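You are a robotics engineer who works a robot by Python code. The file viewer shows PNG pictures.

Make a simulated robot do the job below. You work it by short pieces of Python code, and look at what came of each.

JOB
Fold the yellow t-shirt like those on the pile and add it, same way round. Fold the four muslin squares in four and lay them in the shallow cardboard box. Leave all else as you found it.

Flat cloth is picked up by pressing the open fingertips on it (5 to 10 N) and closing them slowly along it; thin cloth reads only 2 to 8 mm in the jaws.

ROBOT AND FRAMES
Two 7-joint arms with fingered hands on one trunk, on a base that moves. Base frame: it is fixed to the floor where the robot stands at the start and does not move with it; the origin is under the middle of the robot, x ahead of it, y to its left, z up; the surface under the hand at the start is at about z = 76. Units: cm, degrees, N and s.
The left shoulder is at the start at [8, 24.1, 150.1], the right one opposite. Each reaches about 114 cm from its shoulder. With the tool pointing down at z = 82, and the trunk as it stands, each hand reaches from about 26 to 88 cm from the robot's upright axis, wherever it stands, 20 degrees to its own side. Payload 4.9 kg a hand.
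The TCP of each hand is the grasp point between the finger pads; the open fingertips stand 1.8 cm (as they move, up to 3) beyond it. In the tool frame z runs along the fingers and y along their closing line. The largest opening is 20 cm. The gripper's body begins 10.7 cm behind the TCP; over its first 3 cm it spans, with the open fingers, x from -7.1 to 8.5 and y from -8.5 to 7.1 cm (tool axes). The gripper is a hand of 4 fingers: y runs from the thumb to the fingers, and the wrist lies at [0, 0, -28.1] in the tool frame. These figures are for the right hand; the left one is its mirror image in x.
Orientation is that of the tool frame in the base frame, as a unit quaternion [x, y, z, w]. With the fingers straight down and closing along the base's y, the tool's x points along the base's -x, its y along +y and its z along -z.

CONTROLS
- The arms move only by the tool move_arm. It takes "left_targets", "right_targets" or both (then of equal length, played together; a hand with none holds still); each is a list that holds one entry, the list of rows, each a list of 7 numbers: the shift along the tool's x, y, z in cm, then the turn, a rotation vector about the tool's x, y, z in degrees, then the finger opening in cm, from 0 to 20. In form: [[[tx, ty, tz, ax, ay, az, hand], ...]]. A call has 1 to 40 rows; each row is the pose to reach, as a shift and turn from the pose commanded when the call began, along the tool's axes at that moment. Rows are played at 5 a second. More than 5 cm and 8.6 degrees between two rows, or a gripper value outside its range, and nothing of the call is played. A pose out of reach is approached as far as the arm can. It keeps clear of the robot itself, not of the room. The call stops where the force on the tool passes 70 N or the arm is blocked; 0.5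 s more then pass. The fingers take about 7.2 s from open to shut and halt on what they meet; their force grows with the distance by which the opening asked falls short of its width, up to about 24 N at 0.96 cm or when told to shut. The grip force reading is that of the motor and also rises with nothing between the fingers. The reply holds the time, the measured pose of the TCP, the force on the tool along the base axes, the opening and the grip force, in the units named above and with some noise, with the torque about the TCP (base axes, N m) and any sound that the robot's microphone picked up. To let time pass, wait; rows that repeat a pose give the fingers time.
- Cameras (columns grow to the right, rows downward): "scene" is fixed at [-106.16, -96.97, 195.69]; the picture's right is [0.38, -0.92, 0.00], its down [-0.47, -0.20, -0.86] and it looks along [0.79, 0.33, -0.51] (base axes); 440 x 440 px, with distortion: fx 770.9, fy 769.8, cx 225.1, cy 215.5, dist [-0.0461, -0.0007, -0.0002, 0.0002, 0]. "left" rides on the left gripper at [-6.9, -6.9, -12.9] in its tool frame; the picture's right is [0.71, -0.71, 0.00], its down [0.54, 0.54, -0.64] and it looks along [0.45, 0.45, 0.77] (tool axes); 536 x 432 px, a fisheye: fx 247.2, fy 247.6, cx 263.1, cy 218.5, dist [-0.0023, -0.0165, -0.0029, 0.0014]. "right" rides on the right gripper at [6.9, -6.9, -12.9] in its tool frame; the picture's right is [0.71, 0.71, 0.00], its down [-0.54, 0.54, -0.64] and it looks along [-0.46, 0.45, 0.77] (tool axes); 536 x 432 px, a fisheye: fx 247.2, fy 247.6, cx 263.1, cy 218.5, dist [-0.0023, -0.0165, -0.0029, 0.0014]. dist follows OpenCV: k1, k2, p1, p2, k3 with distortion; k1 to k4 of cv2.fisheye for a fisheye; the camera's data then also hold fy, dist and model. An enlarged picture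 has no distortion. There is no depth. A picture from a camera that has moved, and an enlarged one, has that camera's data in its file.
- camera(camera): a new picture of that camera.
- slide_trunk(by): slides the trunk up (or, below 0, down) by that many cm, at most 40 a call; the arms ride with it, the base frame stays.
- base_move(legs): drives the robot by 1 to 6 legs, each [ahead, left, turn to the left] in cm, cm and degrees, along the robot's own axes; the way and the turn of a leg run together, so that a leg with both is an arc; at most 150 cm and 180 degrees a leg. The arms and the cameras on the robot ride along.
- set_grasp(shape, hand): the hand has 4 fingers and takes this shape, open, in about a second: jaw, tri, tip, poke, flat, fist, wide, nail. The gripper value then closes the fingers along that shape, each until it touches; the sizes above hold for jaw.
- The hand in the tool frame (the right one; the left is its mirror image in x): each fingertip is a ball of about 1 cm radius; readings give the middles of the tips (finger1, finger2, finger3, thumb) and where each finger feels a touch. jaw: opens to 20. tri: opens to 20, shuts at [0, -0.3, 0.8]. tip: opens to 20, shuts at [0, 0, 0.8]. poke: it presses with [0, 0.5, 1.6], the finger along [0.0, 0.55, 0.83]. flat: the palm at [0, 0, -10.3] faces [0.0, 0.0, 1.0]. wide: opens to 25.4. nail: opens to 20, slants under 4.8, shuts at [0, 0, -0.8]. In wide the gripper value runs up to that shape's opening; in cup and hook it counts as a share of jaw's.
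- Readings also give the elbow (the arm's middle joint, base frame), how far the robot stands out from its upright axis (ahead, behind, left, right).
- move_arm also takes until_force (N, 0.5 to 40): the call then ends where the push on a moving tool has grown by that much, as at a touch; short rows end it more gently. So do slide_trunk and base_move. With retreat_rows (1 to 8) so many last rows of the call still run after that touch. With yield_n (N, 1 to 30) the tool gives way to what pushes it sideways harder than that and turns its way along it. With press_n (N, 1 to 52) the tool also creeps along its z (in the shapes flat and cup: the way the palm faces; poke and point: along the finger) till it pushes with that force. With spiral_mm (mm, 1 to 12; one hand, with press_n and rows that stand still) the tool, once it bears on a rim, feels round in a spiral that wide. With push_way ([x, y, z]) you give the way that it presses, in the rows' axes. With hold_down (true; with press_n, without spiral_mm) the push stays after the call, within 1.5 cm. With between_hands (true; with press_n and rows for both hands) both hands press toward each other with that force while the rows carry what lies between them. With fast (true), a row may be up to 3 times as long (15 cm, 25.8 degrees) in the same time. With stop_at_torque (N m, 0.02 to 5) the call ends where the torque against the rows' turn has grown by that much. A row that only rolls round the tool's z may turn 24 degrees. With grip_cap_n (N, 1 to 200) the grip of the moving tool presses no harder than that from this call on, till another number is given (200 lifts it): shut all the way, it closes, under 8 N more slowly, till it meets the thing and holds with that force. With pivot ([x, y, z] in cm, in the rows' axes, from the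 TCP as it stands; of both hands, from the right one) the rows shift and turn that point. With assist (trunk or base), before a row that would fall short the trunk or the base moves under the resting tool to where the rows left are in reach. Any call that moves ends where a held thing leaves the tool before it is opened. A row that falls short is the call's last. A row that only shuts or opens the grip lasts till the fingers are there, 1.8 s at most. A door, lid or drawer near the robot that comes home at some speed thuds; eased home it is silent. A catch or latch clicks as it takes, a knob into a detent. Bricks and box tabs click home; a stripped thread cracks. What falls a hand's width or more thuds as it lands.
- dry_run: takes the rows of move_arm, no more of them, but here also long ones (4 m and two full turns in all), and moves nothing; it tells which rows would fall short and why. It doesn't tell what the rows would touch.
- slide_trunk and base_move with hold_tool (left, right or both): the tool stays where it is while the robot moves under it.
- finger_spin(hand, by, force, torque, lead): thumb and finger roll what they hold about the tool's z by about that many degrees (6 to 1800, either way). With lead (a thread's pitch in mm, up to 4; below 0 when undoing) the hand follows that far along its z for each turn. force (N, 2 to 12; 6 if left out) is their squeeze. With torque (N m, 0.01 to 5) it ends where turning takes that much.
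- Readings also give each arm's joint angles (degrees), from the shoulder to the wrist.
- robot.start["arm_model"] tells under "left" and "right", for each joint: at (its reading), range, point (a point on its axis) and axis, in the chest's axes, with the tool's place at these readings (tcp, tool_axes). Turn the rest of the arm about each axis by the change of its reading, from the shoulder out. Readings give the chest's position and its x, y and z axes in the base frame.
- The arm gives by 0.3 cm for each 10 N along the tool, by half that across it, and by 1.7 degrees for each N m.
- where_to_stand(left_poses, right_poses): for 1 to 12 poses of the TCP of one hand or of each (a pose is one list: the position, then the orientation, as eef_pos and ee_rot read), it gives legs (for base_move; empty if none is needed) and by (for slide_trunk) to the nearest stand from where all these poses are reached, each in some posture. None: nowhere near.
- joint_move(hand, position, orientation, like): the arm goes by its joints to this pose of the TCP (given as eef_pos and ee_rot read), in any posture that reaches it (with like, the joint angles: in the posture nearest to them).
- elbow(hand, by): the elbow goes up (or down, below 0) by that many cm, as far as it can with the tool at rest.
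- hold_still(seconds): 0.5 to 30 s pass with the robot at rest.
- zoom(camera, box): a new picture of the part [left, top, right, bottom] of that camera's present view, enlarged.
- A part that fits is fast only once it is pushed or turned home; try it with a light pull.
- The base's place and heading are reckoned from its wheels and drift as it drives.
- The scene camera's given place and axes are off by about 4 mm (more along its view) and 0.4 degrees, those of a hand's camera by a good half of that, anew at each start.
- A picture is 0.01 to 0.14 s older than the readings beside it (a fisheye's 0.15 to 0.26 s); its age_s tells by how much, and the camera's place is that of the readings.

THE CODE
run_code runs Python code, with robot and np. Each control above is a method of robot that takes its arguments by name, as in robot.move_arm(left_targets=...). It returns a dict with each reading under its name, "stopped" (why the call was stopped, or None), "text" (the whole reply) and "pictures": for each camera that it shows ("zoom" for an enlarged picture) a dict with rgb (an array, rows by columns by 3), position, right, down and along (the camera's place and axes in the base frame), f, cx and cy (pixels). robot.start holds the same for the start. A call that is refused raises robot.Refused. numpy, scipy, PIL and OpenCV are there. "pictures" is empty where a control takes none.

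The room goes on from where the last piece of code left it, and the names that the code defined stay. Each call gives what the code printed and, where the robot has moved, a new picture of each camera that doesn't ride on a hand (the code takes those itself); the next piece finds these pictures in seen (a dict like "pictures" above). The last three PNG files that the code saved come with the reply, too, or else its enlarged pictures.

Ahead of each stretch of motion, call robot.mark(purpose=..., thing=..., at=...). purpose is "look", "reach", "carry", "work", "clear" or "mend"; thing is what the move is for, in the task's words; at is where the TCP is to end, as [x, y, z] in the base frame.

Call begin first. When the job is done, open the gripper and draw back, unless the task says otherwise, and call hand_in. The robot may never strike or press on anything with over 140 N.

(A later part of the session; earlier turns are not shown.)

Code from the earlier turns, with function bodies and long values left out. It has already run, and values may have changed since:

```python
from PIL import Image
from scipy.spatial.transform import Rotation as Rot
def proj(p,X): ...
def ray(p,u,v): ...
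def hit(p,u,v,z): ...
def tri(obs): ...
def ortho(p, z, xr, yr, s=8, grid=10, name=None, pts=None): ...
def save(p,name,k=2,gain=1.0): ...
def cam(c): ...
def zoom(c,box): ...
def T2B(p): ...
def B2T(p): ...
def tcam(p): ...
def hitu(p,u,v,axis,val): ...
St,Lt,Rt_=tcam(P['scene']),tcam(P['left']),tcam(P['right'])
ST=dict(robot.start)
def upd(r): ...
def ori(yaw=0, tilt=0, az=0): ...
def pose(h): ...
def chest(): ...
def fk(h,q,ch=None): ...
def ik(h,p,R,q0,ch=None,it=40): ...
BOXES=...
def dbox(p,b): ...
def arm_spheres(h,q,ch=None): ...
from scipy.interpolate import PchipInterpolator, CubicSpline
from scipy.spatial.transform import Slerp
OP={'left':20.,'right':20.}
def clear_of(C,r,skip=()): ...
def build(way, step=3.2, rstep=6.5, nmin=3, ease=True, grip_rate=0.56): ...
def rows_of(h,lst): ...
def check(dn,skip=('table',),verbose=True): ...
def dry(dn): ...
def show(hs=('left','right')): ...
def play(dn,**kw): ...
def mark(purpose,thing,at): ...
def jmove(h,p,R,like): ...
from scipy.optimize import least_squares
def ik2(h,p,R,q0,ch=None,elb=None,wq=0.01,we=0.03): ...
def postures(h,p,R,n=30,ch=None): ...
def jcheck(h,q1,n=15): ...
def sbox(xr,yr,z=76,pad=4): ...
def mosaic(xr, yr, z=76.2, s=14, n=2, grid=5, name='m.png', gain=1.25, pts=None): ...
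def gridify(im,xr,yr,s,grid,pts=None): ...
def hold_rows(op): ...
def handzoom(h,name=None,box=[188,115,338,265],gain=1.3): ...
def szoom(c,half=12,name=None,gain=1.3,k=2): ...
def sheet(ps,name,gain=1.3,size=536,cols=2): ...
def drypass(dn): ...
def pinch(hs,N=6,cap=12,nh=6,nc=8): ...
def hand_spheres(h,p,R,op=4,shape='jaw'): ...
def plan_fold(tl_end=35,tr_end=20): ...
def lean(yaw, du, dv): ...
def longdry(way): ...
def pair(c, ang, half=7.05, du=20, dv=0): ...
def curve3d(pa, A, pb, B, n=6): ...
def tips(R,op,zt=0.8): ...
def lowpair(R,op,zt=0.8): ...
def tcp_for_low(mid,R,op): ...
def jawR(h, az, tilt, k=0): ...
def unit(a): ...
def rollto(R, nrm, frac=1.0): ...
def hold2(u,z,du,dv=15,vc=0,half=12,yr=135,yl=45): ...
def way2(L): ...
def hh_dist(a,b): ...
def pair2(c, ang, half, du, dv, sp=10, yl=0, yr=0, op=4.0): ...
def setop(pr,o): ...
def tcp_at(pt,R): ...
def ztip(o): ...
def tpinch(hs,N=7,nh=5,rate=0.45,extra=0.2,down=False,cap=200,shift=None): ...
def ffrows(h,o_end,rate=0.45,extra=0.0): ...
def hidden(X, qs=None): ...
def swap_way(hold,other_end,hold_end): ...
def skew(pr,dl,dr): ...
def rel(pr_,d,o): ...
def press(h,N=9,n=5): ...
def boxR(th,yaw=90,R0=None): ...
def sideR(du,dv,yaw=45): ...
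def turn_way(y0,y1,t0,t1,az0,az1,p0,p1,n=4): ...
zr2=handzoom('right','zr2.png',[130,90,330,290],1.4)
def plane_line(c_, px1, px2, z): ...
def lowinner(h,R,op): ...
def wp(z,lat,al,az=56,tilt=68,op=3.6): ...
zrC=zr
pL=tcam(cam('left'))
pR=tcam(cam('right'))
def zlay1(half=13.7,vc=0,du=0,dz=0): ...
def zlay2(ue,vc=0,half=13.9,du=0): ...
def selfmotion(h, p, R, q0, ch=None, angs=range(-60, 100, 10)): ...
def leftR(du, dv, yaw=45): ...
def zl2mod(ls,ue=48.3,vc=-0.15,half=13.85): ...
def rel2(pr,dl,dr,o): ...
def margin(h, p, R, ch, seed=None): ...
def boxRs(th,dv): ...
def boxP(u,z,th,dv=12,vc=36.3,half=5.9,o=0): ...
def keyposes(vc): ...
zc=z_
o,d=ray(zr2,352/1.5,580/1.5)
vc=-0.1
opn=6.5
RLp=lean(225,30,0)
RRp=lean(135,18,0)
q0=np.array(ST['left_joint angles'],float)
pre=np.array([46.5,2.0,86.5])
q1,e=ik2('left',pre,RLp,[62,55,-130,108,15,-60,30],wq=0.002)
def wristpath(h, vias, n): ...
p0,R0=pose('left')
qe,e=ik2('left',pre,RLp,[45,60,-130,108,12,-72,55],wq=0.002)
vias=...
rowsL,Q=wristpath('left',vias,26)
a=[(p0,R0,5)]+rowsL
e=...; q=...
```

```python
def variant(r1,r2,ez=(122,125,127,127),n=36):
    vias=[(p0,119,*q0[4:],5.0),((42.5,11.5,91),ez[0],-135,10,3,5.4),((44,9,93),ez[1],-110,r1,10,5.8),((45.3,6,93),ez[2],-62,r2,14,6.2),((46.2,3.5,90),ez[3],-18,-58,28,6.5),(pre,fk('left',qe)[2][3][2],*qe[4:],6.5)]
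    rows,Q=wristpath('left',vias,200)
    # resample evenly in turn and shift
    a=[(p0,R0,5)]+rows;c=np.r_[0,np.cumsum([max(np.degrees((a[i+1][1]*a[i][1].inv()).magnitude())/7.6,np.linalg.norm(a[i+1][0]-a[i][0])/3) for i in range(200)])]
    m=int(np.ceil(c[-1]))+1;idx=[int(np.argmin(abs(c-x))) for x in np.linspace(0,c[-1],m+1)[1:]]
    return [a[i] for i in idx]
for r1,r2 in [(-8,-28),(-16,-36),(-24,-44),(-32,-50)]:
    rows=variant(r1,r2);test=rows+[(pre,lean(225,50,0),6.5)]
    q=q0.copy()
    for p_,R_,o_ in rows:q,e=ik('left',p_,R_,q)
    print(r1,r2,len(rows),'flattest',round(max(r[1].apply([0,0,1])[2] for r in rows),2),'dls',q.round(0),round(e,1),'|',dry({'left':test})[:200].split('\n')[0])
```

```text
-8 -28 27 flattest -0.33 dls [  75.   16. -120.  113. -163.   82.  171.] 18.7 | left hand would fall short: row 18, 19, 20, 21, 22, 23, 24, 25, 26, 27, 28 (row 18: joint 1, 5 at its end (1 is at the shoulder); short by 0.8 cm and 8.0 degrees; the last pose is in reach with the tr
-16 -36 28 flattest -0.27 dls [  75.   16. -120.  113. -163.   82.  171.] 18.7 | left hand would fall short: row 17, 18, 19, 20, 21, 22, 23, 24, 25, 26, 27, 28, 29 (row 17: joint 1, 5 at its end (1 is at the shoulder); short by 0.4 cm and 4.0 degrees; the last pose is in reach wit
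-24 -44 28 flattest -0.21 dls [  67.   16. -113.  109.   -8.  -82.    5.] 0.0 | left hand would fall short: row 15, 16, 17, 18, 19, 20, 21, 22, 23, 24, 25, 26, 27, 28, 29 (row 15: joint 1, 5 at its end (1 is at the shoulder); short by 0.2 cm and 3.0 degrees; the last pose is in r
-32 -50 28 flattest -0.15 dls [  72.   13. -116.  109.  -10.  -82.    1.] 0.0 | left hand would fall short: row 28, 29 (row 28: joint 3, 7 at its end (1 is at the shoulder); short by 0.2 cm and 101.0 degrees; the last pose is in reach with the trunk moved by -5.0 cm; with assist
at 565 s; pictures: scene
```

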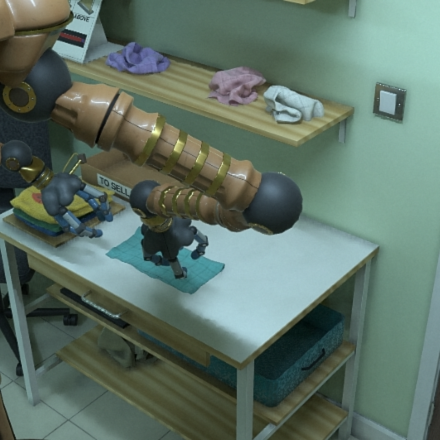

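```python
def simrows(h,rows,q):
    q=np.array(q,float);em=0
    for p_,R_,o_ in rows:q,e=ik(h,p_,R_,q);em=max(em,e)
    return q,round(em,1)
def interp_rows(a,b,n): 
    S=Slerp([0,1],Rot.concatenate([a[1],b[1]]));return [(a[0]+(b[0]-a[0])*t,S(t),a[2]+(b[2]-a[2])*t) for t in np.linspace(0,1,n+1)[1:]]
for q5c,q6c,q7c in [(-120,-15,5),(-105,-20,5),(-95,-25,10)]:
    r1,Q=wristpath('left',[(p0,119,*q0[4:],5.0),((44,11,92),120,(q5c-148)/2-3,12,0,5.4),((47,9,94),121,q5c,q6c,q7c,5.8)],12)
    qa,e=simrows('left',r1,q0);pa,Ra,_=r1[-1];print('cross',qa.round(0),e,Ra.apply([0,0,1]).round(2),fk('left',qa)[2][3].round(0))
    for dz in (10,15,20):
        el=fk('left',qa)[2][3];q=qa.copy()
        for k in range(1,6):
            def f(q_):
                x,Rx,pts,_=fk('left',q_);return np.r_[pa-x,30*(Ra*Rx.inv()).as_rotvec(),0.3*(pts[3][2]-el[2]-dz*k/5)]
            q=least_squares(f,q).x
        mid=(np.array([47,5,91]),lean(140,40,-35),6.2)
        r2=interp_rows(r1[-1],mid,14)+interp_rows(mid,(pre,RLp,6.5),14)
        print('   elbow',dz,q.round(0),'then',*simrows('left',r2,q))
```

```text
cross [  79.   54. -138.  104. -123.  -14.    7.] 0.0 [ 0.63 -0.75 -0.21] [  7.  58. 121.]
   elbow 10 [  55.   69. -149.  104.  -88.  -42.   -9.] then [  54.96062432   26.57051471 -111.44348698  108.51984231   -1.65586576
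  -83.21528782   16.83409687] 0.2
   elbow 15 [  40.   77. -159.  104.  -77.  -59.   -6.] then [  54.68963527   26.88057249 -111.46682333  108.51988488   -1.4667833
  -83.22509294   17.1939501 ] 0.5
   elbow 20 [   9.   82. -180.  105.  -57.  -90.    7.] then [  54.09089904   27.57602289 -111.5298342   108.51998264   -1.04236828
  -83.24279908   18.00140666] 1.1
cross [  82.   51. -139.  105. -114.  -15.   11.] 0.0 [ 0.68 -0.71 -0.19] [  5.  57. 119.]
   elbow 10 [  57.   67. -149.  105.  -85.  -44.    1.] then [ 5.26037430e+01  2.93628034e+01 -1.11753677e+02  1.08520249e+02
  4.97865381e-02 -8.32610371e+01  2.00782414e+01] 0.3
   elbow 15 [  41.   75. -158.  105.  -75.  -62.    5.] then [  52.23399882   29.81954673 -111.82398517  108.52032069    0.32930733
  -83.25938493   20.60971712] 0.7
   elbow 20 [   7.   81. -180.  105.  -52.  -94.   21.] then [  51.89428205   30.24336624 -111.8936357   108.52038854    0.58878229
  -83.25554593   21.10311395] 1.6
cross [  85.   49. -140.  106. -106.  -16.   15.] 0.0 [ 0.72 -0.67 -0.18] [  3.  56. 118.]
   elbow 10 [  58.   65. -149.  106.  -81.  -46.   11.] then [  50.22114527   32.38528511 -112.30561662  108.52075059    1.9012755
  -83.2020765    23.60034193] 0.4
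   elbow 15 [  42.   73. -157.  106.  -72.  -63.   16.] then [  49.74114919   33.01526183 -112.44438137  108.52086302    2.28753772
  -83.175486     24.33607005] 0.9
   elbow 20 [  12.   80. -176.  106.  -53.  -92.   31.] then [  49.65286098   33.13183208 -112.47087658  108.52088411    2.35901694
  -83.17002247   24.47227406] 1.8
at 565 s; pictures: none, as the robot has not moved
```

```python
r1,Q=wristpath('left',[(p0,119,*q0[4:],5.0),((44,12,91.5),120,-134,11,0,5.4),((47,9,93.5),121,-112,-20,7,5.8)],11)
pr0,Rr0=pose('right');rr=interp_rows((pr0,Rr0,5.0),(np.array([58.5,-11,87.5]),lean(135,20,4),6.5),11)
dn={'left':r1,'right':rr};check(dn)
print(max(np.degrees((b[1]*a[1].inv()).magnitude()) for a,b in zip([(p0,R0,0)]+r1,r1)))
if drypass(dn):
    mark('reach','teal muslin square',r1[-1][0])
    play(dn);show()
```

```text
check left hand (9.4, 'pile', 0) arm (13.4, 'pile', 10) ikerr 0 q [  80.   52. -139.  104. -119.  -17.   12.]
 check right hand (9.7, 'shelf', 10) arm (16.4, 'shelf', 10) ikerr 0 q [  38.   70. -120.   97.   44.  -56. -145.]
 rows 11 hand-hand (12.4, 10)
5.792519484518164
 left: p[47.08  8.96 93.44] z[ 0.67 -0.72 -0.18] y[-0.53 -0.29 -0.8 ] open 5.76 grip 0.2 F[-2.7  4.4  1.1] elbow[  5.  57. 120.] q[  81   52 -140  104 -121  -17   13]
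 right: p[ 58.55 -11.07  87.55] z[ 0.35  0.07 -0.94] y[-0.66 -0.7  -0.29] open 6.51 grip 0.1 F[-0.2 -3.1  1.4] elbow[ 33. -46. 133.] q[  38   70 -119   98   42  -57 -144]
 t 568.8 stopped None
at 569 s; pictures: scene
```

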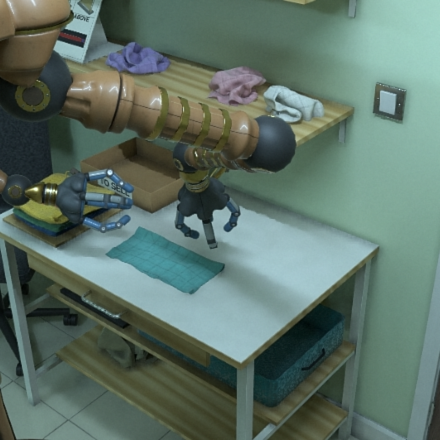

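```python
m_=mosaic((38,70),(-20,20),z=76.5,s=20,n=2,name='m.png')
qa=np.array(ST['left_joint angles'],float)
for mids in [[((47,5,91),lean(140,40,-35),6.2)],[((48,6,93),lean(110,70,-30),6.0),((47.5,4,90),lean(170,52,-10),6.3)],[((49,6,93),lean(100,78,-25),6.0),((48,4,90),lean(160,60,0),6.3)]]:
    dn=build({'left':mids+[(pre,RLp,6.5)]},step=3,rstep=7.4,ease=False)
    q,e=simrows('left',dn['left'],qa);print(len(dn['left']),q.round(0),e,dry(dn)[:180].split('\n')[0])
```

```text
20 [  76.   16. -121.  114. -163.   82.  171.] 18.8 left hand would fall short: row 11, 12, 13, 14, 15, 16, 17, 18, 19, 20 (row 11: joint 1, 5 at its end (1 is at the shoulder); short by 0.5 cm and 6.0 degrees; another posture of th
20 [  76.   16. -121.  114. -163.   82.  171.] 26.7 every row is in reach
21 [ 106.    6. -143.  109.  -14.  -80.   -8.] 7.5 every row is in reach
at 569 s; pictures: scene, m.png
```

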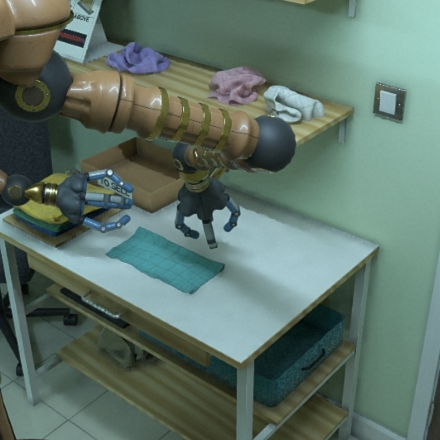

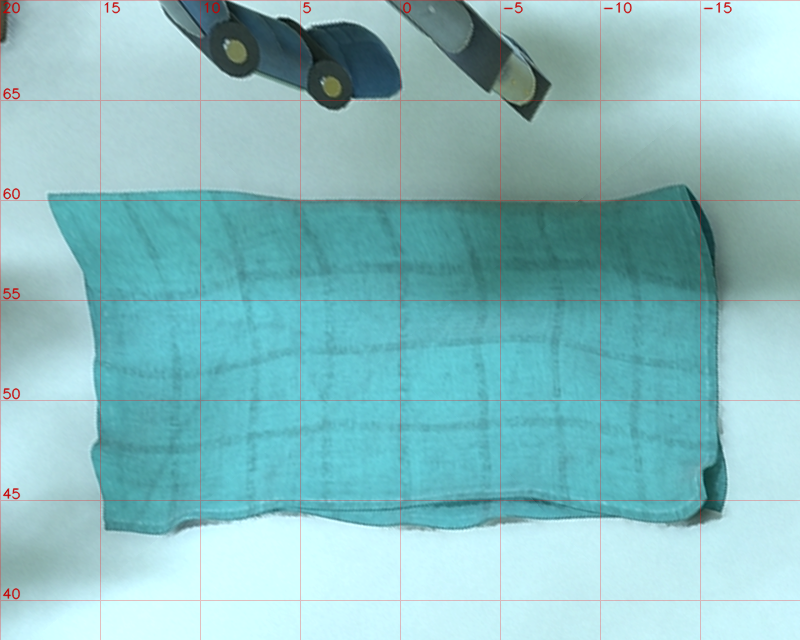

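```python
mark('reach','teal muslin square',pre)
upd(robot.elbow(hand='left',by=10));show(['left'])
qa=np.array(ST['left_joint angles'],float);vc=-0.15
pl=tcp_for_low((46.0,vc,77.5),RLp,6.5);pr_=tcp_for_low((58.1,vc,77.5),RRp,6.5)
for mids in [[((47,6,91),lean(140,45,-32),6.2),((46.5,2,86.5),lean(205,34,-6),6.5)],[((47.5,6,92),lean(120,58,-32),6.0),((46.5,2.5,87),lean(195,40,-6),6.4)]]:
    dn=build({'left':mids+[(pl+[-0.6,0,3.2],RLp,6.5)],'right':[((60,-9,87),RRp,6.5),((61.3,-4,85),RRp,6.5),(pr_+[0.2,0,3.2],RRp,6.5)]},step=3,rstep=7.0)
    check(dn);print(dry(dn)[:180].split('\n')[0])
```

```text
left: p[47.14  8.99 93.42] z[ 0.67 -0.72 -0.18] y[-0.53 -0.29 -0.8 ] open 5.76 grip 0.0 F[-1.8  3.1  1.1] elbow[ 16.  58. 126.] q[  64   63 -146  104  -95  -35    0]
 t 570.1 stopped None
 check left hand (9.7, 'pile', 0) arm (13.8, 'pile', 0) ikerr 0 q [  55.   18. -107.  101.   -8.  -78.   10.]
 check right hand (9.3, 'shelf', 5) arm (12.8, 'shelf', 16) ikerr 0 q [  19.   65. -114.   79.   47.  -58. -145.]
 rows 23 hand-hand (2.5, 22)
every row is in reach
 check left hand (9.8, 'pile', 0) arm (13.9, 'pile', 0) ikerr 0 q [  81.    6. -121.  101.  -15.  -76.   -4.]
 check right hand (9.3, 'shelf', 3) arm (12.8, 'shelf', 13) ikerr 0 q [  19.   65. -114.   79.   47.  -58. -145.]
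 rows 22 hand-hand (2.5, 21)
every row is in reach
at 570 s; pictures: scene
```

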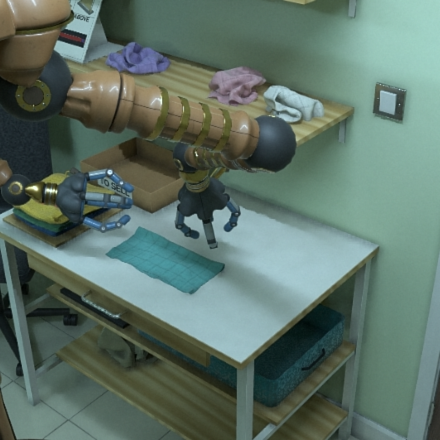

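```python
mids=[((47,6,91),lean(140,45,-32),6.2),((46.5,2,86.5),lean(205,34,-6),6.5)]
dn=build({'left':mids+[(pl+[-0.3,0,1.8],RLp,6.5)],'right':[((60,-9,87),RRp,6.5),((61.3,-4,85),RRp,6.5),(pr_+[0.1,0,1.8],RRp,6.5)]},step=3,rstep=7.0)
check(dn)
if drypass(dn):
    play(dn);show()
    zl=handzoom('left','zl.png',[130,60,400,330],1.4)
    zr=handzoom('right','zr.png',[130,60,400,330],1.4)
    zs=szoom((53,0,80),20,'s.png',1.1)
```

```text
check left hand (9.7, 'pile', 0) arm (13.8, 'pile', 0) ikerr 0 q [  55.   17. -106.   99.   -8.  -76.   10.]
 check right hand (9.3, 'shelf', 5) arm (12.8, 'shelf', 16) ikerr 0 q [  19.   64. -115.   77.   47.  -57. -145.]
 rows 23 hand-hand (2.1, 22)
 left: p[47.81 -0.19 81.55] z[ 0.5  -0.   -0.86] y[ 0.61 -0.71  0.36] open 6.36 grip 0.1 F[-2.8  2.3  1.2] elbow[  9.  33. 107.] q[  55   20 -108  100   -7  -76   13]
 right: p[60.77 -0.18 81.01] z[ 0.3   0.   -0.95] y[-0.68 -0.7  -0.22] open 6.51 grip 0.0 F[-0.2 -1.6  1.8] elbow[ 36. -33. 128.] q[  19   64 -114   78   46  -58 -144]
 t 575.6 stopped None
at 576 s; pictures: scene, zl.png, zr.png, s.png
```

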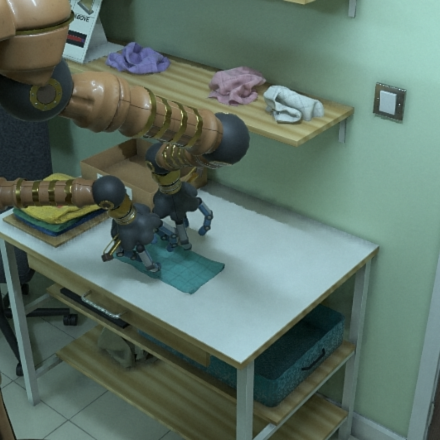

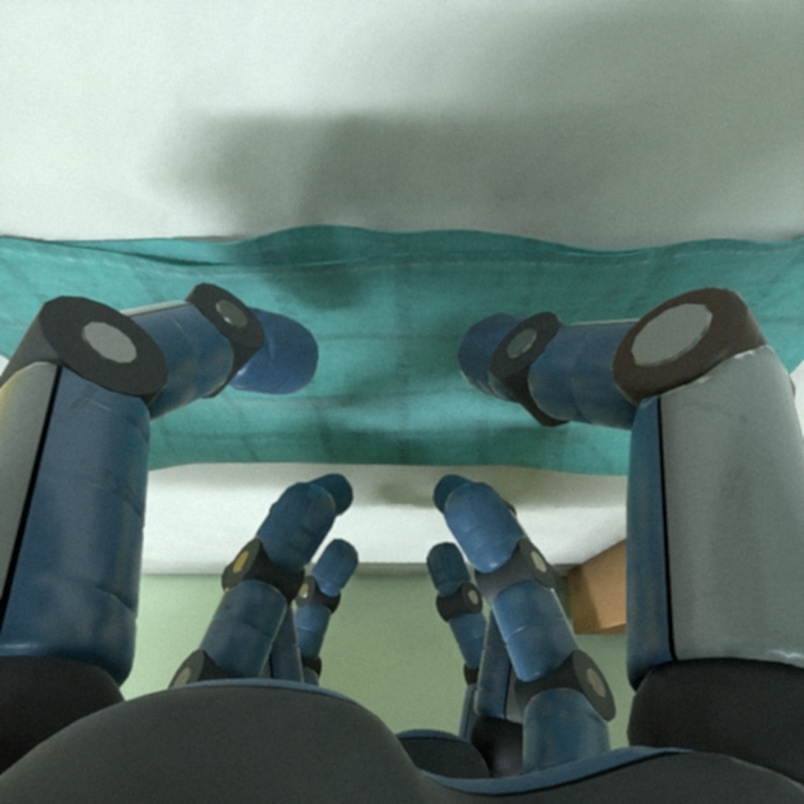

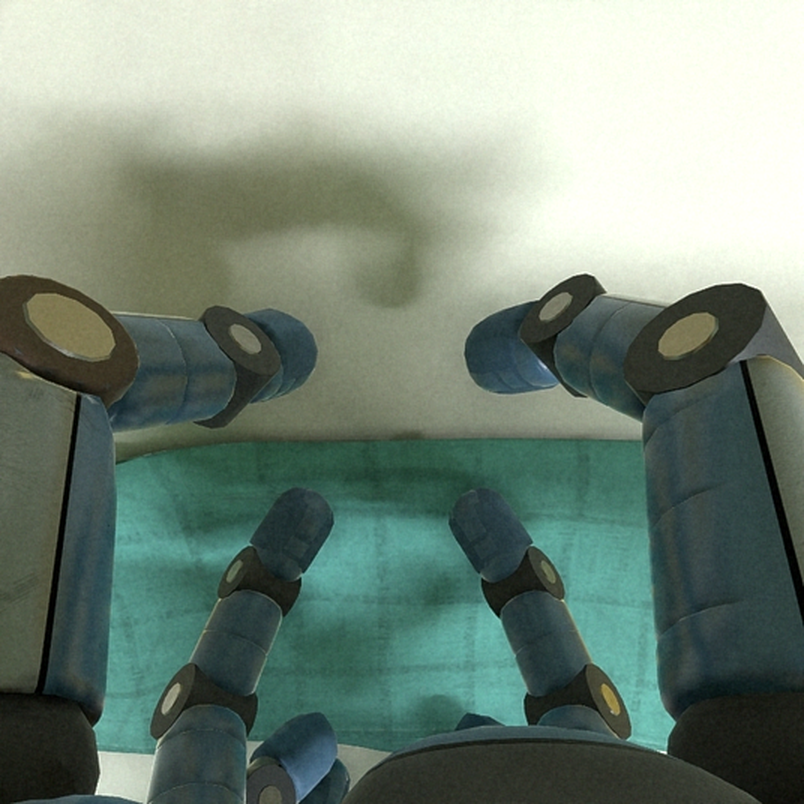

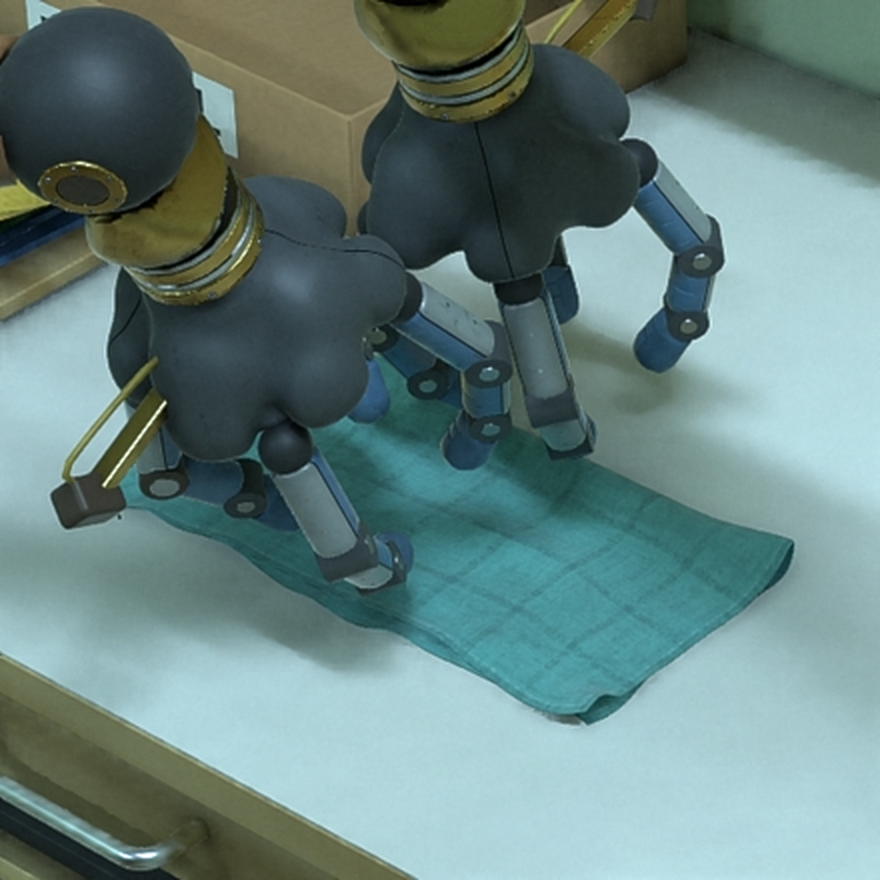

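```python
print('L top edge',[hit(zl,a/1.5,b/1.5,76.9).round(2) for a,b in [(300,263),(400,261),(500,255)]],'bottom',hit(zl,400/1.5,232/1.5,76.3).round(2),'mid',hit(zl,400/1.5,320/1.5,76.8).round(2),'crease',hit(zl,400/1.5,464/1.5,77).round(2))
print('R crease',[hit(zr,a/1.5,b/1.5,76.8).round(2) for a,b in [(280,441),(380,439),(480,438)]],'mid',hit(zr,380/1.5,535/1.5,76.8).round(2))
for h in OP:
    p,R=pose(h);print(h,(p+R.apply(np.array(ST[h+'_fingertips']))).round(2).tolist())
```

```text
L top edge [array([44.84, -2.84, 76.9 ]), array([44.76, -0.09, 76.9 ]), array([44.54,  2.6 , 76.9 ])] bottom [44.34 -0.09 76.3 ] mid [ 4.745e+01 -7.000e-02  7.680e+01] crease [5.908e+01 1.000e-02 7.700e+01]
R crease [array([60.06,  4.08, 76.8 ]), array([60.12,  0.34, 76.8 ]), array([60.14, -3.39, 76.8 ])] mid [56.11  0.4  76.8 ]
left [[45.62, -3.18, 79.35], [50.72, -3.08, 82.34], [50.67, 2.7, 82.26], [45.61, 2.76, 79.33]]
right [[63.83, -3.2, 81.12], [58.16, -3.1, 79.36], [58.19, 2.81, 79.38], [63.94, 2.79, 81.16]]
at 576 s; pictures: none, as the robot has not moved
```

```python
pl=tcp_for_low((45.9,vc,77.5),RLp,6.5);pr_=tcp_for_low((58.2,vc,77.5),RRp,6.5)
dn=build({'left':[(pl,RLp,6.5)],'right':[(pr_,RRp,6.5)]},step=1.0)
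mark('work','teal muslin square',pl)
play(dn)
def press2(N=9,n=5):
    r=upd(robot.move_arm(left_targets=[hold_rows([OP['left']]*n)],right_targets=[hold_rows([OP['right']]*n)],press_n=N));show()
    for h in OP:
        p,R=pose(h);print('  tips',h,(p+R.apply(np.array(r[h+'_fingertips']))).round(2).tolist())
    return r
r=press2(8);print(r['text'][-900:])
zl=handzoom('left','zl.png',[130,60,400,330],1.4)
zr=handzoom('right','zr.png',[130,60,400,330],1.4)
```

```text
left: p[ 4.833e+01 -7.000e-02  7.938e+01] z[ 0.5   0.01 -0.87] y[ 0.61 -0.71  0.35] open 6.39 grip 0.1 F[-1.   3.3  5.4] elbow[  9.  33. 107.] q[  53   19 -106   96   -7  -74   13]
 right: p[60.92 -0.16 78.85] z[ 0.31 -0.   -0.95] y[-0.67 -0.71 -0.21] open 6.54 grip 0.1 F[-1.2 -1.3  7.3] elbow[ 36. -32. 127.] q[  17   62 -115   74   46  -56 -145]
 t 578.4 stopped None
  tips left [[46.12, -3.04, 77.17], [51.24, -2.97, 80.11], [51.19, 2.81, 80.1], [46.2, 2.93, 77.32]]
  tips right [[64.01, -3.15, 78.98], [58.33, -3.11, 77.22], [58.43, 2.75, 77.2], [64.06, 2.84, 78.98]]
-106.2, 96.3, -6.9, -74.2, 12.8]
left_elbow: [17.9, 28.9, 107.3]
right_eef_pos: [58.43, -17.25, 78.85]
right_ee_rot: [0.851, -0.502, 0.15, -0.037]
right_ft_force: [-1.5, -0.9, 7.3]
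right_mean force: [-0.19, -1.05, 4.46]
right_wrist_torque: [0.18, 0.05, 0.18]
right_opening: 6.54
right_finger_force: 0.1
right_shape: jaw
right_fingertips: [[4.22, 0.03, 0.82], [-0.03, 4.18, 0.77], [-4.09, -0.04, 0.81], [0.04, -4.26, 0.83]]
right_joint angles: [17.3, 61.9, -114.8, 73.8, 46.1, -56.0, -145.4]
right_elbow: [25.5, -40.5, 127.3]
left joints allow a turn about the tool's z of: [160.0, -170.0]
right joints allow a turn about the tool's z of: [360.0, -50.0]
trunk travel left (down, up): [-51.6, 32.4]
robot x, y, heading: [-9.64, 3.23, -16.0]
stands out: [79.0, 30.0, 41.0, 41.0]
chest position: [-9.29, 2.95, 149.92]
chest axes: [[0.9604, -0.2786, -0.0034], [0.2786, 0.9604, 0.0], [0.0033, -0.001, 1.0]]
at 578 s; pictures: scene, zl.png, zr.png
```

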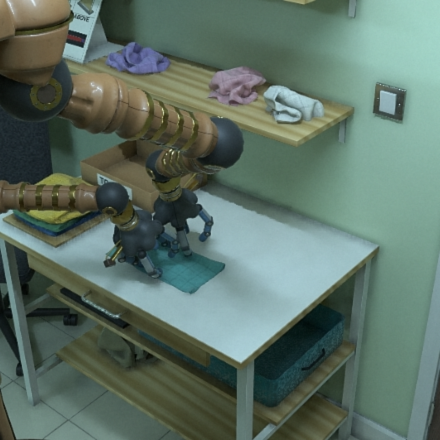

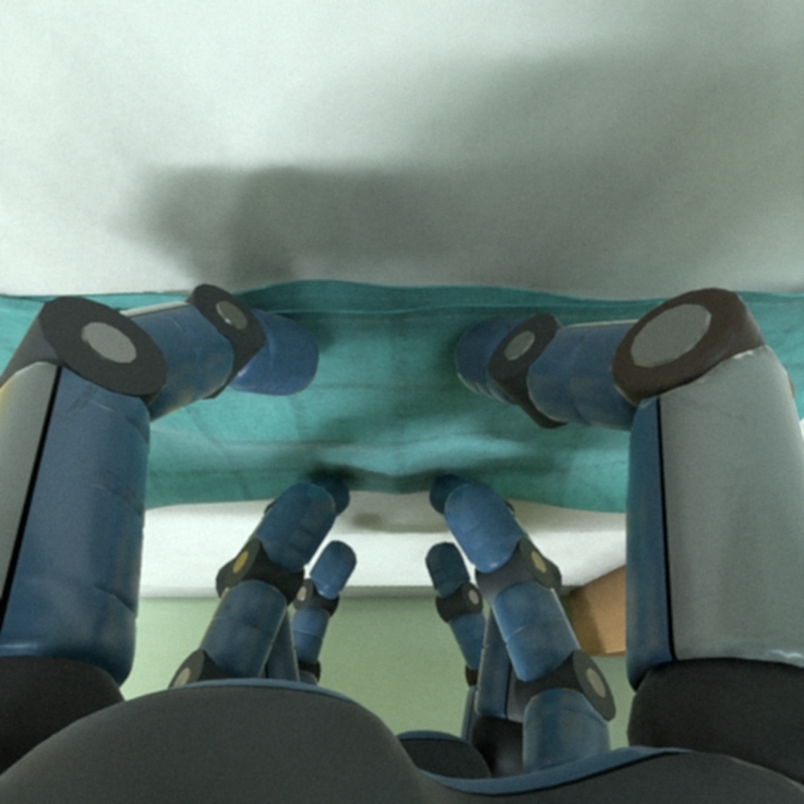

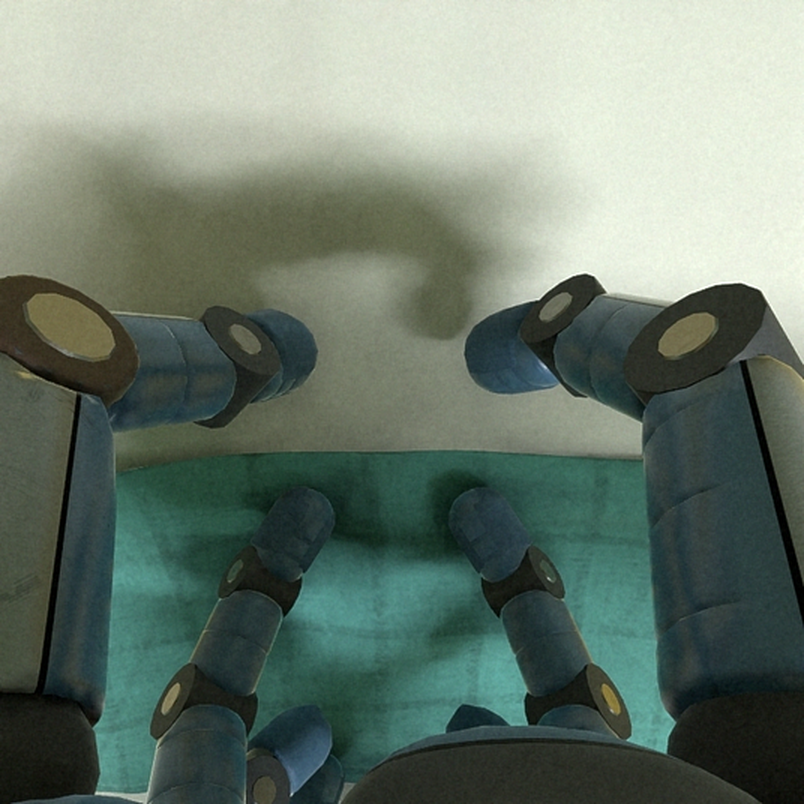

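```python
dn={'left':ffrows('left',3.0,extra=0.3),'right':ffrows('right',3.0,extra=0.2)};check(dn)
play(dn);show()
for h in OP:
    p,R=pose(h);print('  tips',h,(p+R.apply(np.array(ST[h+'_fingertips']))).round(2).tolist())
zl=handzoom('left','zl.png',[170,90,360,280],1.6)
zr=handzoom('right','zr.png',[170,90,360,280],1.6)
zs=szoom((53,0,79),16,'s.png',1.1)
```

```text
check left hand (22.9, 'boxR', 0) arm (22.9, 'table', 7) ikerr 0 q [  53.   19. -108.   95.   -8.  -73.   14.]
 check right hand (14.6, 'shelf', 0) arm (14.8, 'shelf', 0) ikerr 0 q [  18.   61. -115.   74.   45.  -56. -145.]
 rows 8 hand-hand (1.9, 0)
 left: p[47.24 -0.08 78.33] z[ 0.5   0.   -0.87] y[ 0.61 -0.71  0.35] open 3.06 grip 0.0 F[-2.4  2.6  0.4] elbow[  9.  33. 107.] q[  55   19 -110   96   -8  -73   15]
 right: p[59.74 -0.16 78.09] z[ 0.31 -0.   -0.95] y[-0.67 -0.71 -0.22] open 3.51 grip 14.3 F[-0.1 -0.1  3. ] elbow[ 35. -32. 127.] q[  18   61 -116   75   44  -56 -144]
 t 580.4 stopped stopped in row 8 (left hand): the held thing left the tool; the commanded pose is now the measured one
  tips left [[46.49, -0.93, 77.56], [48.24, -1.08, 78.59], [48.13, 0.87, 78.51], [46.3, 1.25, 77.29]]
  tips right [[61.1, -1.52, 78.18], [58.65, -1.51, 77.26], [58.65, 1.14, 77.26], [61.42, 1.45, 78.13]]
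at 581 s; pictures: scene, zl.png, zr.png, s.png
```

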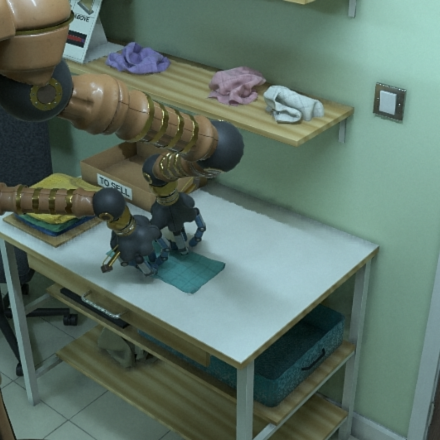

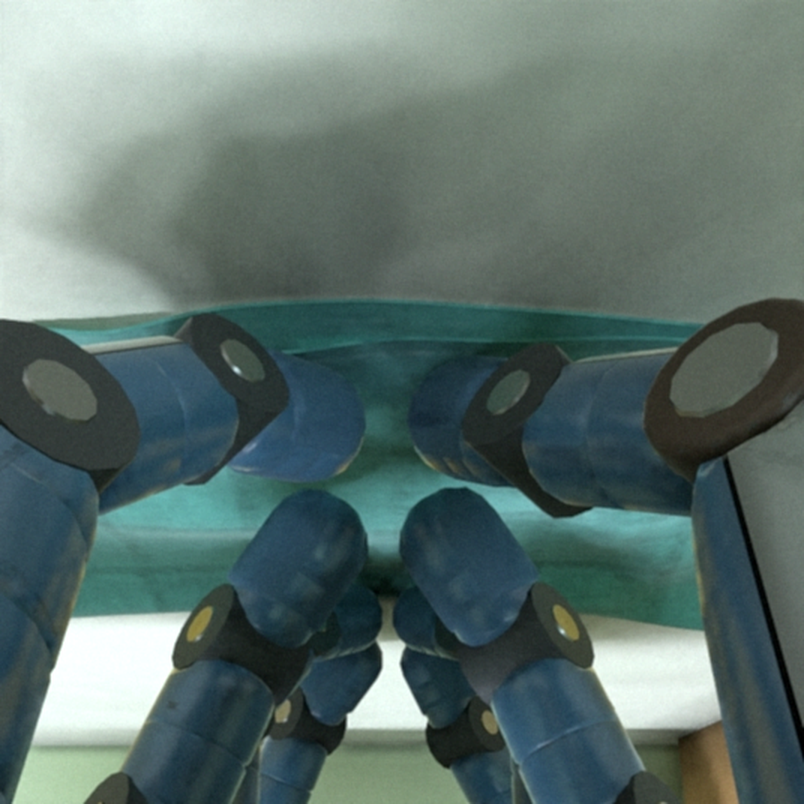

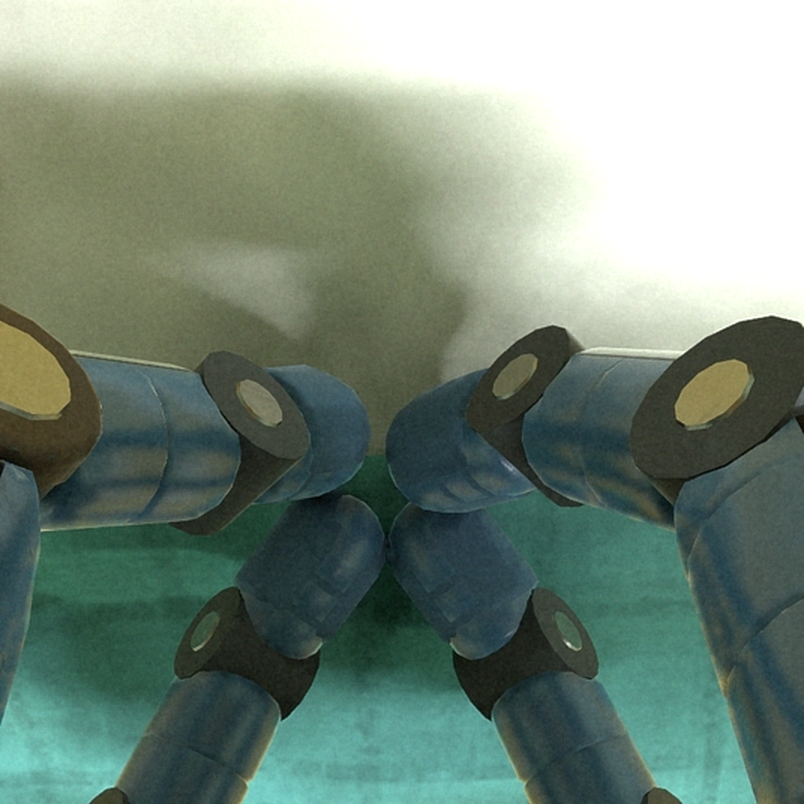

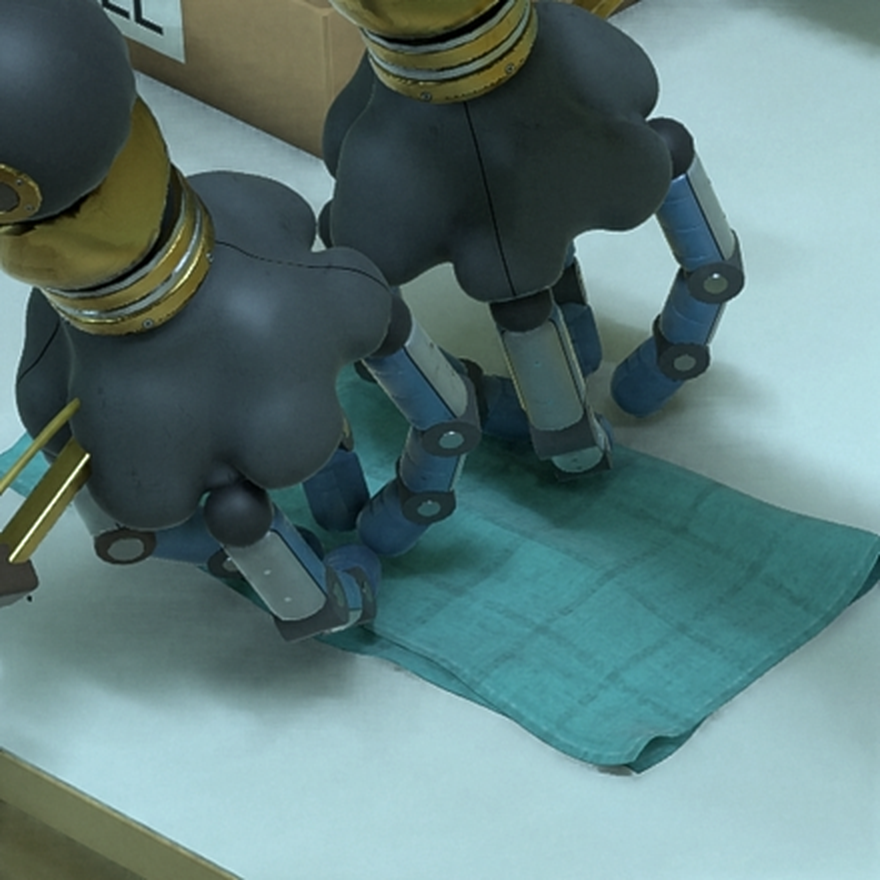

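```python
m0=m_.copy()
m_=mosaic((38,70),(-20,20),z=76.5,s=20,n=2,name='m.png')
bl=(0.5*m0+0.5*m_).astype(np.uint8);Image.fromarray(bl).save('b.png')
```

```text
at 581 s; pictures: m.png, b.png
```

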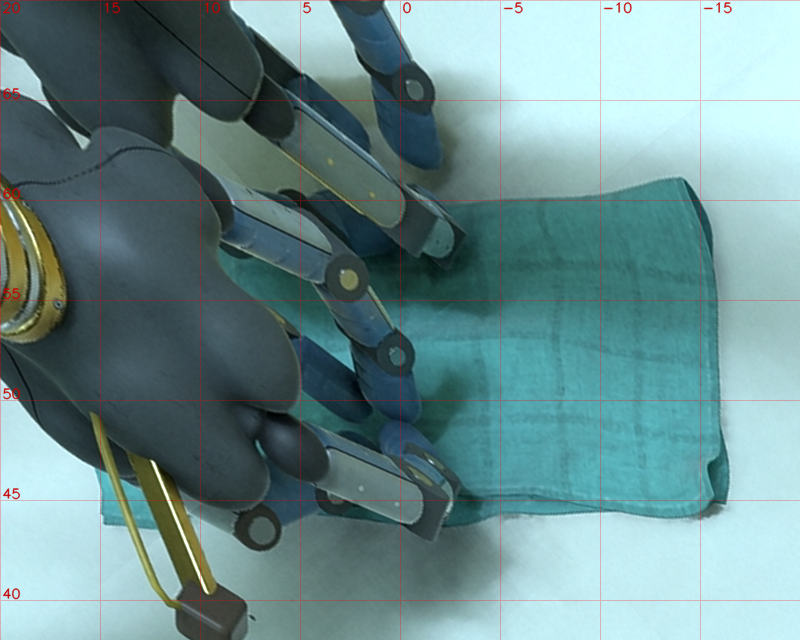

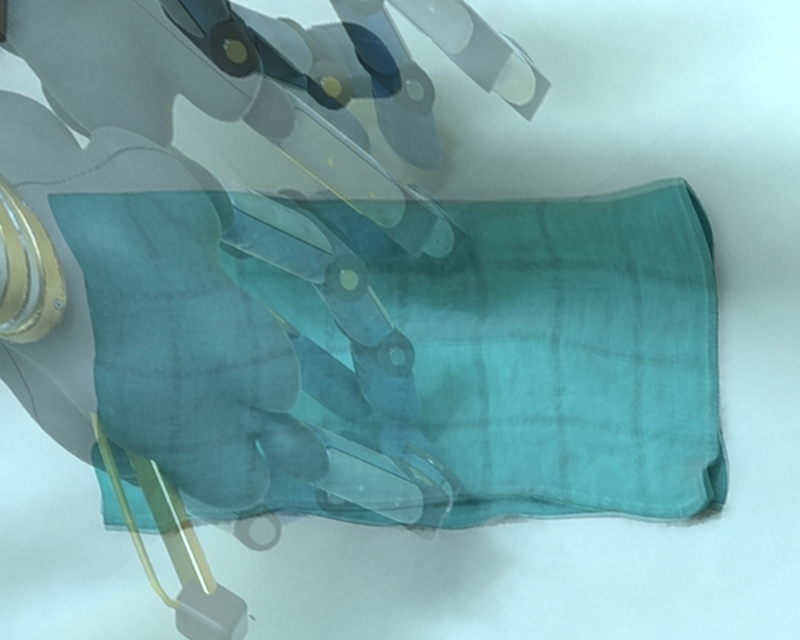

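```python
OP['left']=3.0;OP['right']=3.4
RLp=lean(225,25,0);pl=tcp_for_low((46.2,vc,77.5),RLp,9.0)
a=pose('left')[0];b=pose('right')[0]
way={'left':[(a+[0,0,1.2],None,3.6),(pl+[0,0,1.0],RLp,8.8),(pl,RLp,9.0)],'right':[(b+[0.6,0,1.4],None,4.0),(tcp_for_low((61.0,vc,80.3),RRp,7.0),RRp,7.0),(None,None,7.0)]}
dn=build(way,step=1.5);check(dn)
if drypass(dn):
    mark('mend','teal muslin square',pl)
    play(dn);press('left',10)
    dn={'left':ffrows('left',6.0,rate=0.35,extra=0.1)};play(dn);show()
    p,R=pose('left');print((p+R.apply(np.array(ST['left_fingertips']))).round(2).tolist(),ST['left_fingertips'])
    zl=handzoom('left','zl.png',[150,70,380,300],1.6)
    zr=handzoom('right','zr.png',[150,90,380,320],1.6)
```

```text
check left hand (21.2, 'boxR', 13) arm (23.3, 'table', 0) ikerr 0 q [ 44.  19. -95.  94.  -1. -77.   9.]
 check right hand (10.7, 'shelf', 11) arm (10.9, 'shelf', 11) ikerr 0 q [  17.   64. -113.   73.   50.  -56. -149.]
 rows 14 hand-hand (2.4, 0)
 left: p[ 4.938e+01 -7.000e-02  7.953e+01] z[ 0.42  0.   -0.91] y[ 0.64 -0.71  0.29] open 9.0 grip 0.0 F[-1.3  2.1  9.3] elbow[ 11.  32. 107.] q[ 46  19 -96  94  -1 -77   8]
 t 585.7 stopped None
  tips [[46.16, -3.86, 77.16], [53.22, -4.06, 80.45], [53.27, 3.81, 80.45], [46.39, 3.69, 77.22]]
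 left: p[48.46 -0.15 78.95] z[ 0.42 -0.01 -0.91] y[ 0.64 -0.71  0.3 ] open 6.0 grip 0.1 F[-0.8  2.1  7.7] elbow[ 10.  32. 107.] q[  49   18 -100   95   -2  -76    9]
 right: p[63.73 -0.18 82.09] z[ 0.31 -0.   -0.95] y[-0.67 -0.71 -0.22] open 6.93 grip 0.1 F[ 1.  -0.9  1.3] elbow[ 37. -32. 129.] q[  17   64 -113   73   49  -57 -148]
 t 588.1 stopped None
[[46.34, -2.87, 77.24], [51.29, -2.92, 79.4], [51.31, 2.57, 79.42], [46.44, 2.47, 77.2]] [[-3.79, 0.06, 0.66], [-0.01, 3.91, 0.81], [3.89, 0.04, 0.77], [0.03, -3.67, 0.71]]
at 588 s; pictures: scene, zl.png, zr.png
```

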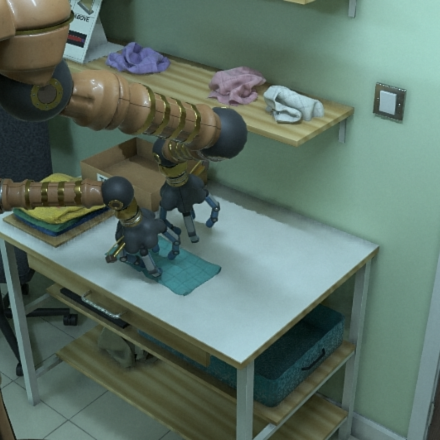

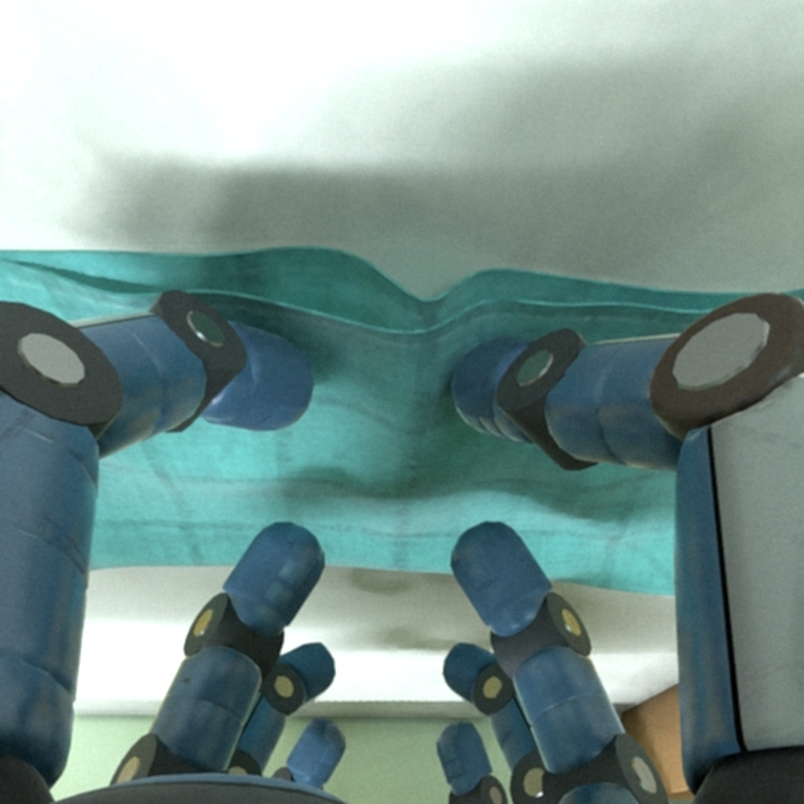

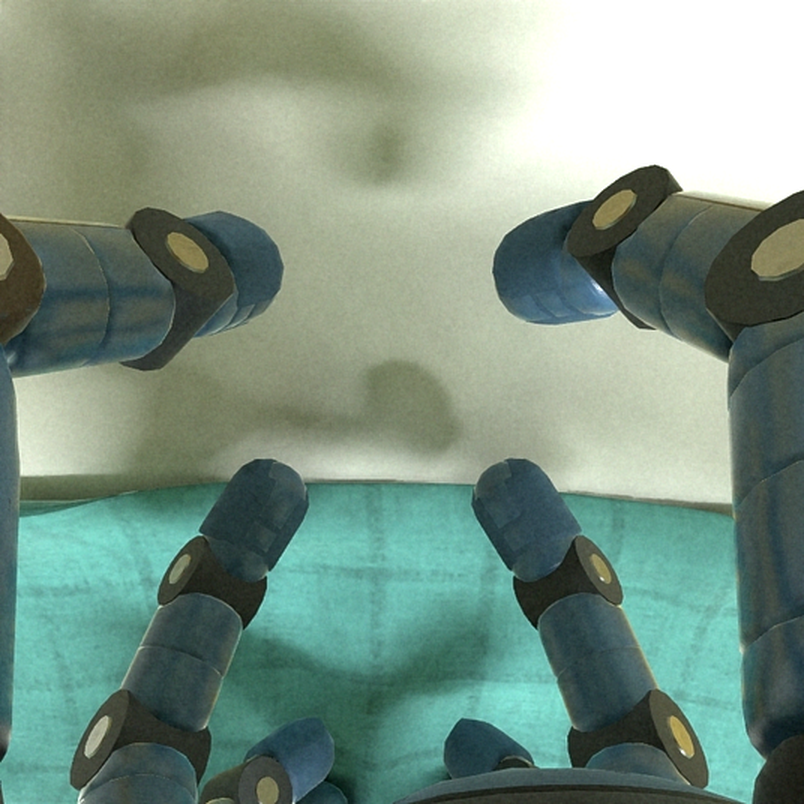

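```python
mark('work','teal muslin square',pose('left')[0])
rows=ffrows('left',1.3,rate=0.35,extra=0.4);rows+=[(rows[-1][0],rows[-1][1],0.)]*2
play({'left':rows});show(['left'])
p,R=pose('left');print((p+R.apply(np.array(ST['left_fingertips']))).round(2).tolist(),ST['left_fingertips'])
zl=handzoom('left','zl.png',[150,70,380,300],1.6)
zr=handzoom('right','zr.png',[150,90,380,320],1.6)
m_=mosaic((38,70),(-20,20),z=76.5,s=20,n=2,name='m.png')
```

```text
left: p[48.04 -0.3  78.79] z[ 0.42 -0.01 -0.91] y[ 0.64 -0.71  0.31] open 4.56 grip 0.1 F[-0.5  0.5  6.4] elbow[  9.  32. 107.] q[  50   18 -101   95   -2  -76    9]
 t 589.7 stopped stopped in row 4 (left hand): the held thing left the tool; the commanded pose is now the measured one
[[46.36, -2.43, 77.21], [50.46, -2.59, 79.05], [50.51, 2.02, 79.05], [46.41, 1.85, 77.2]] [[-3.05, -0.05, 0.74], [0.01, 3.24, 0.81], [3.31, 0.02, 0.8], [0.01, -3.04, 0.74]]
at 590 s; pictures: scene, zl.png, zr.png, m.png
```

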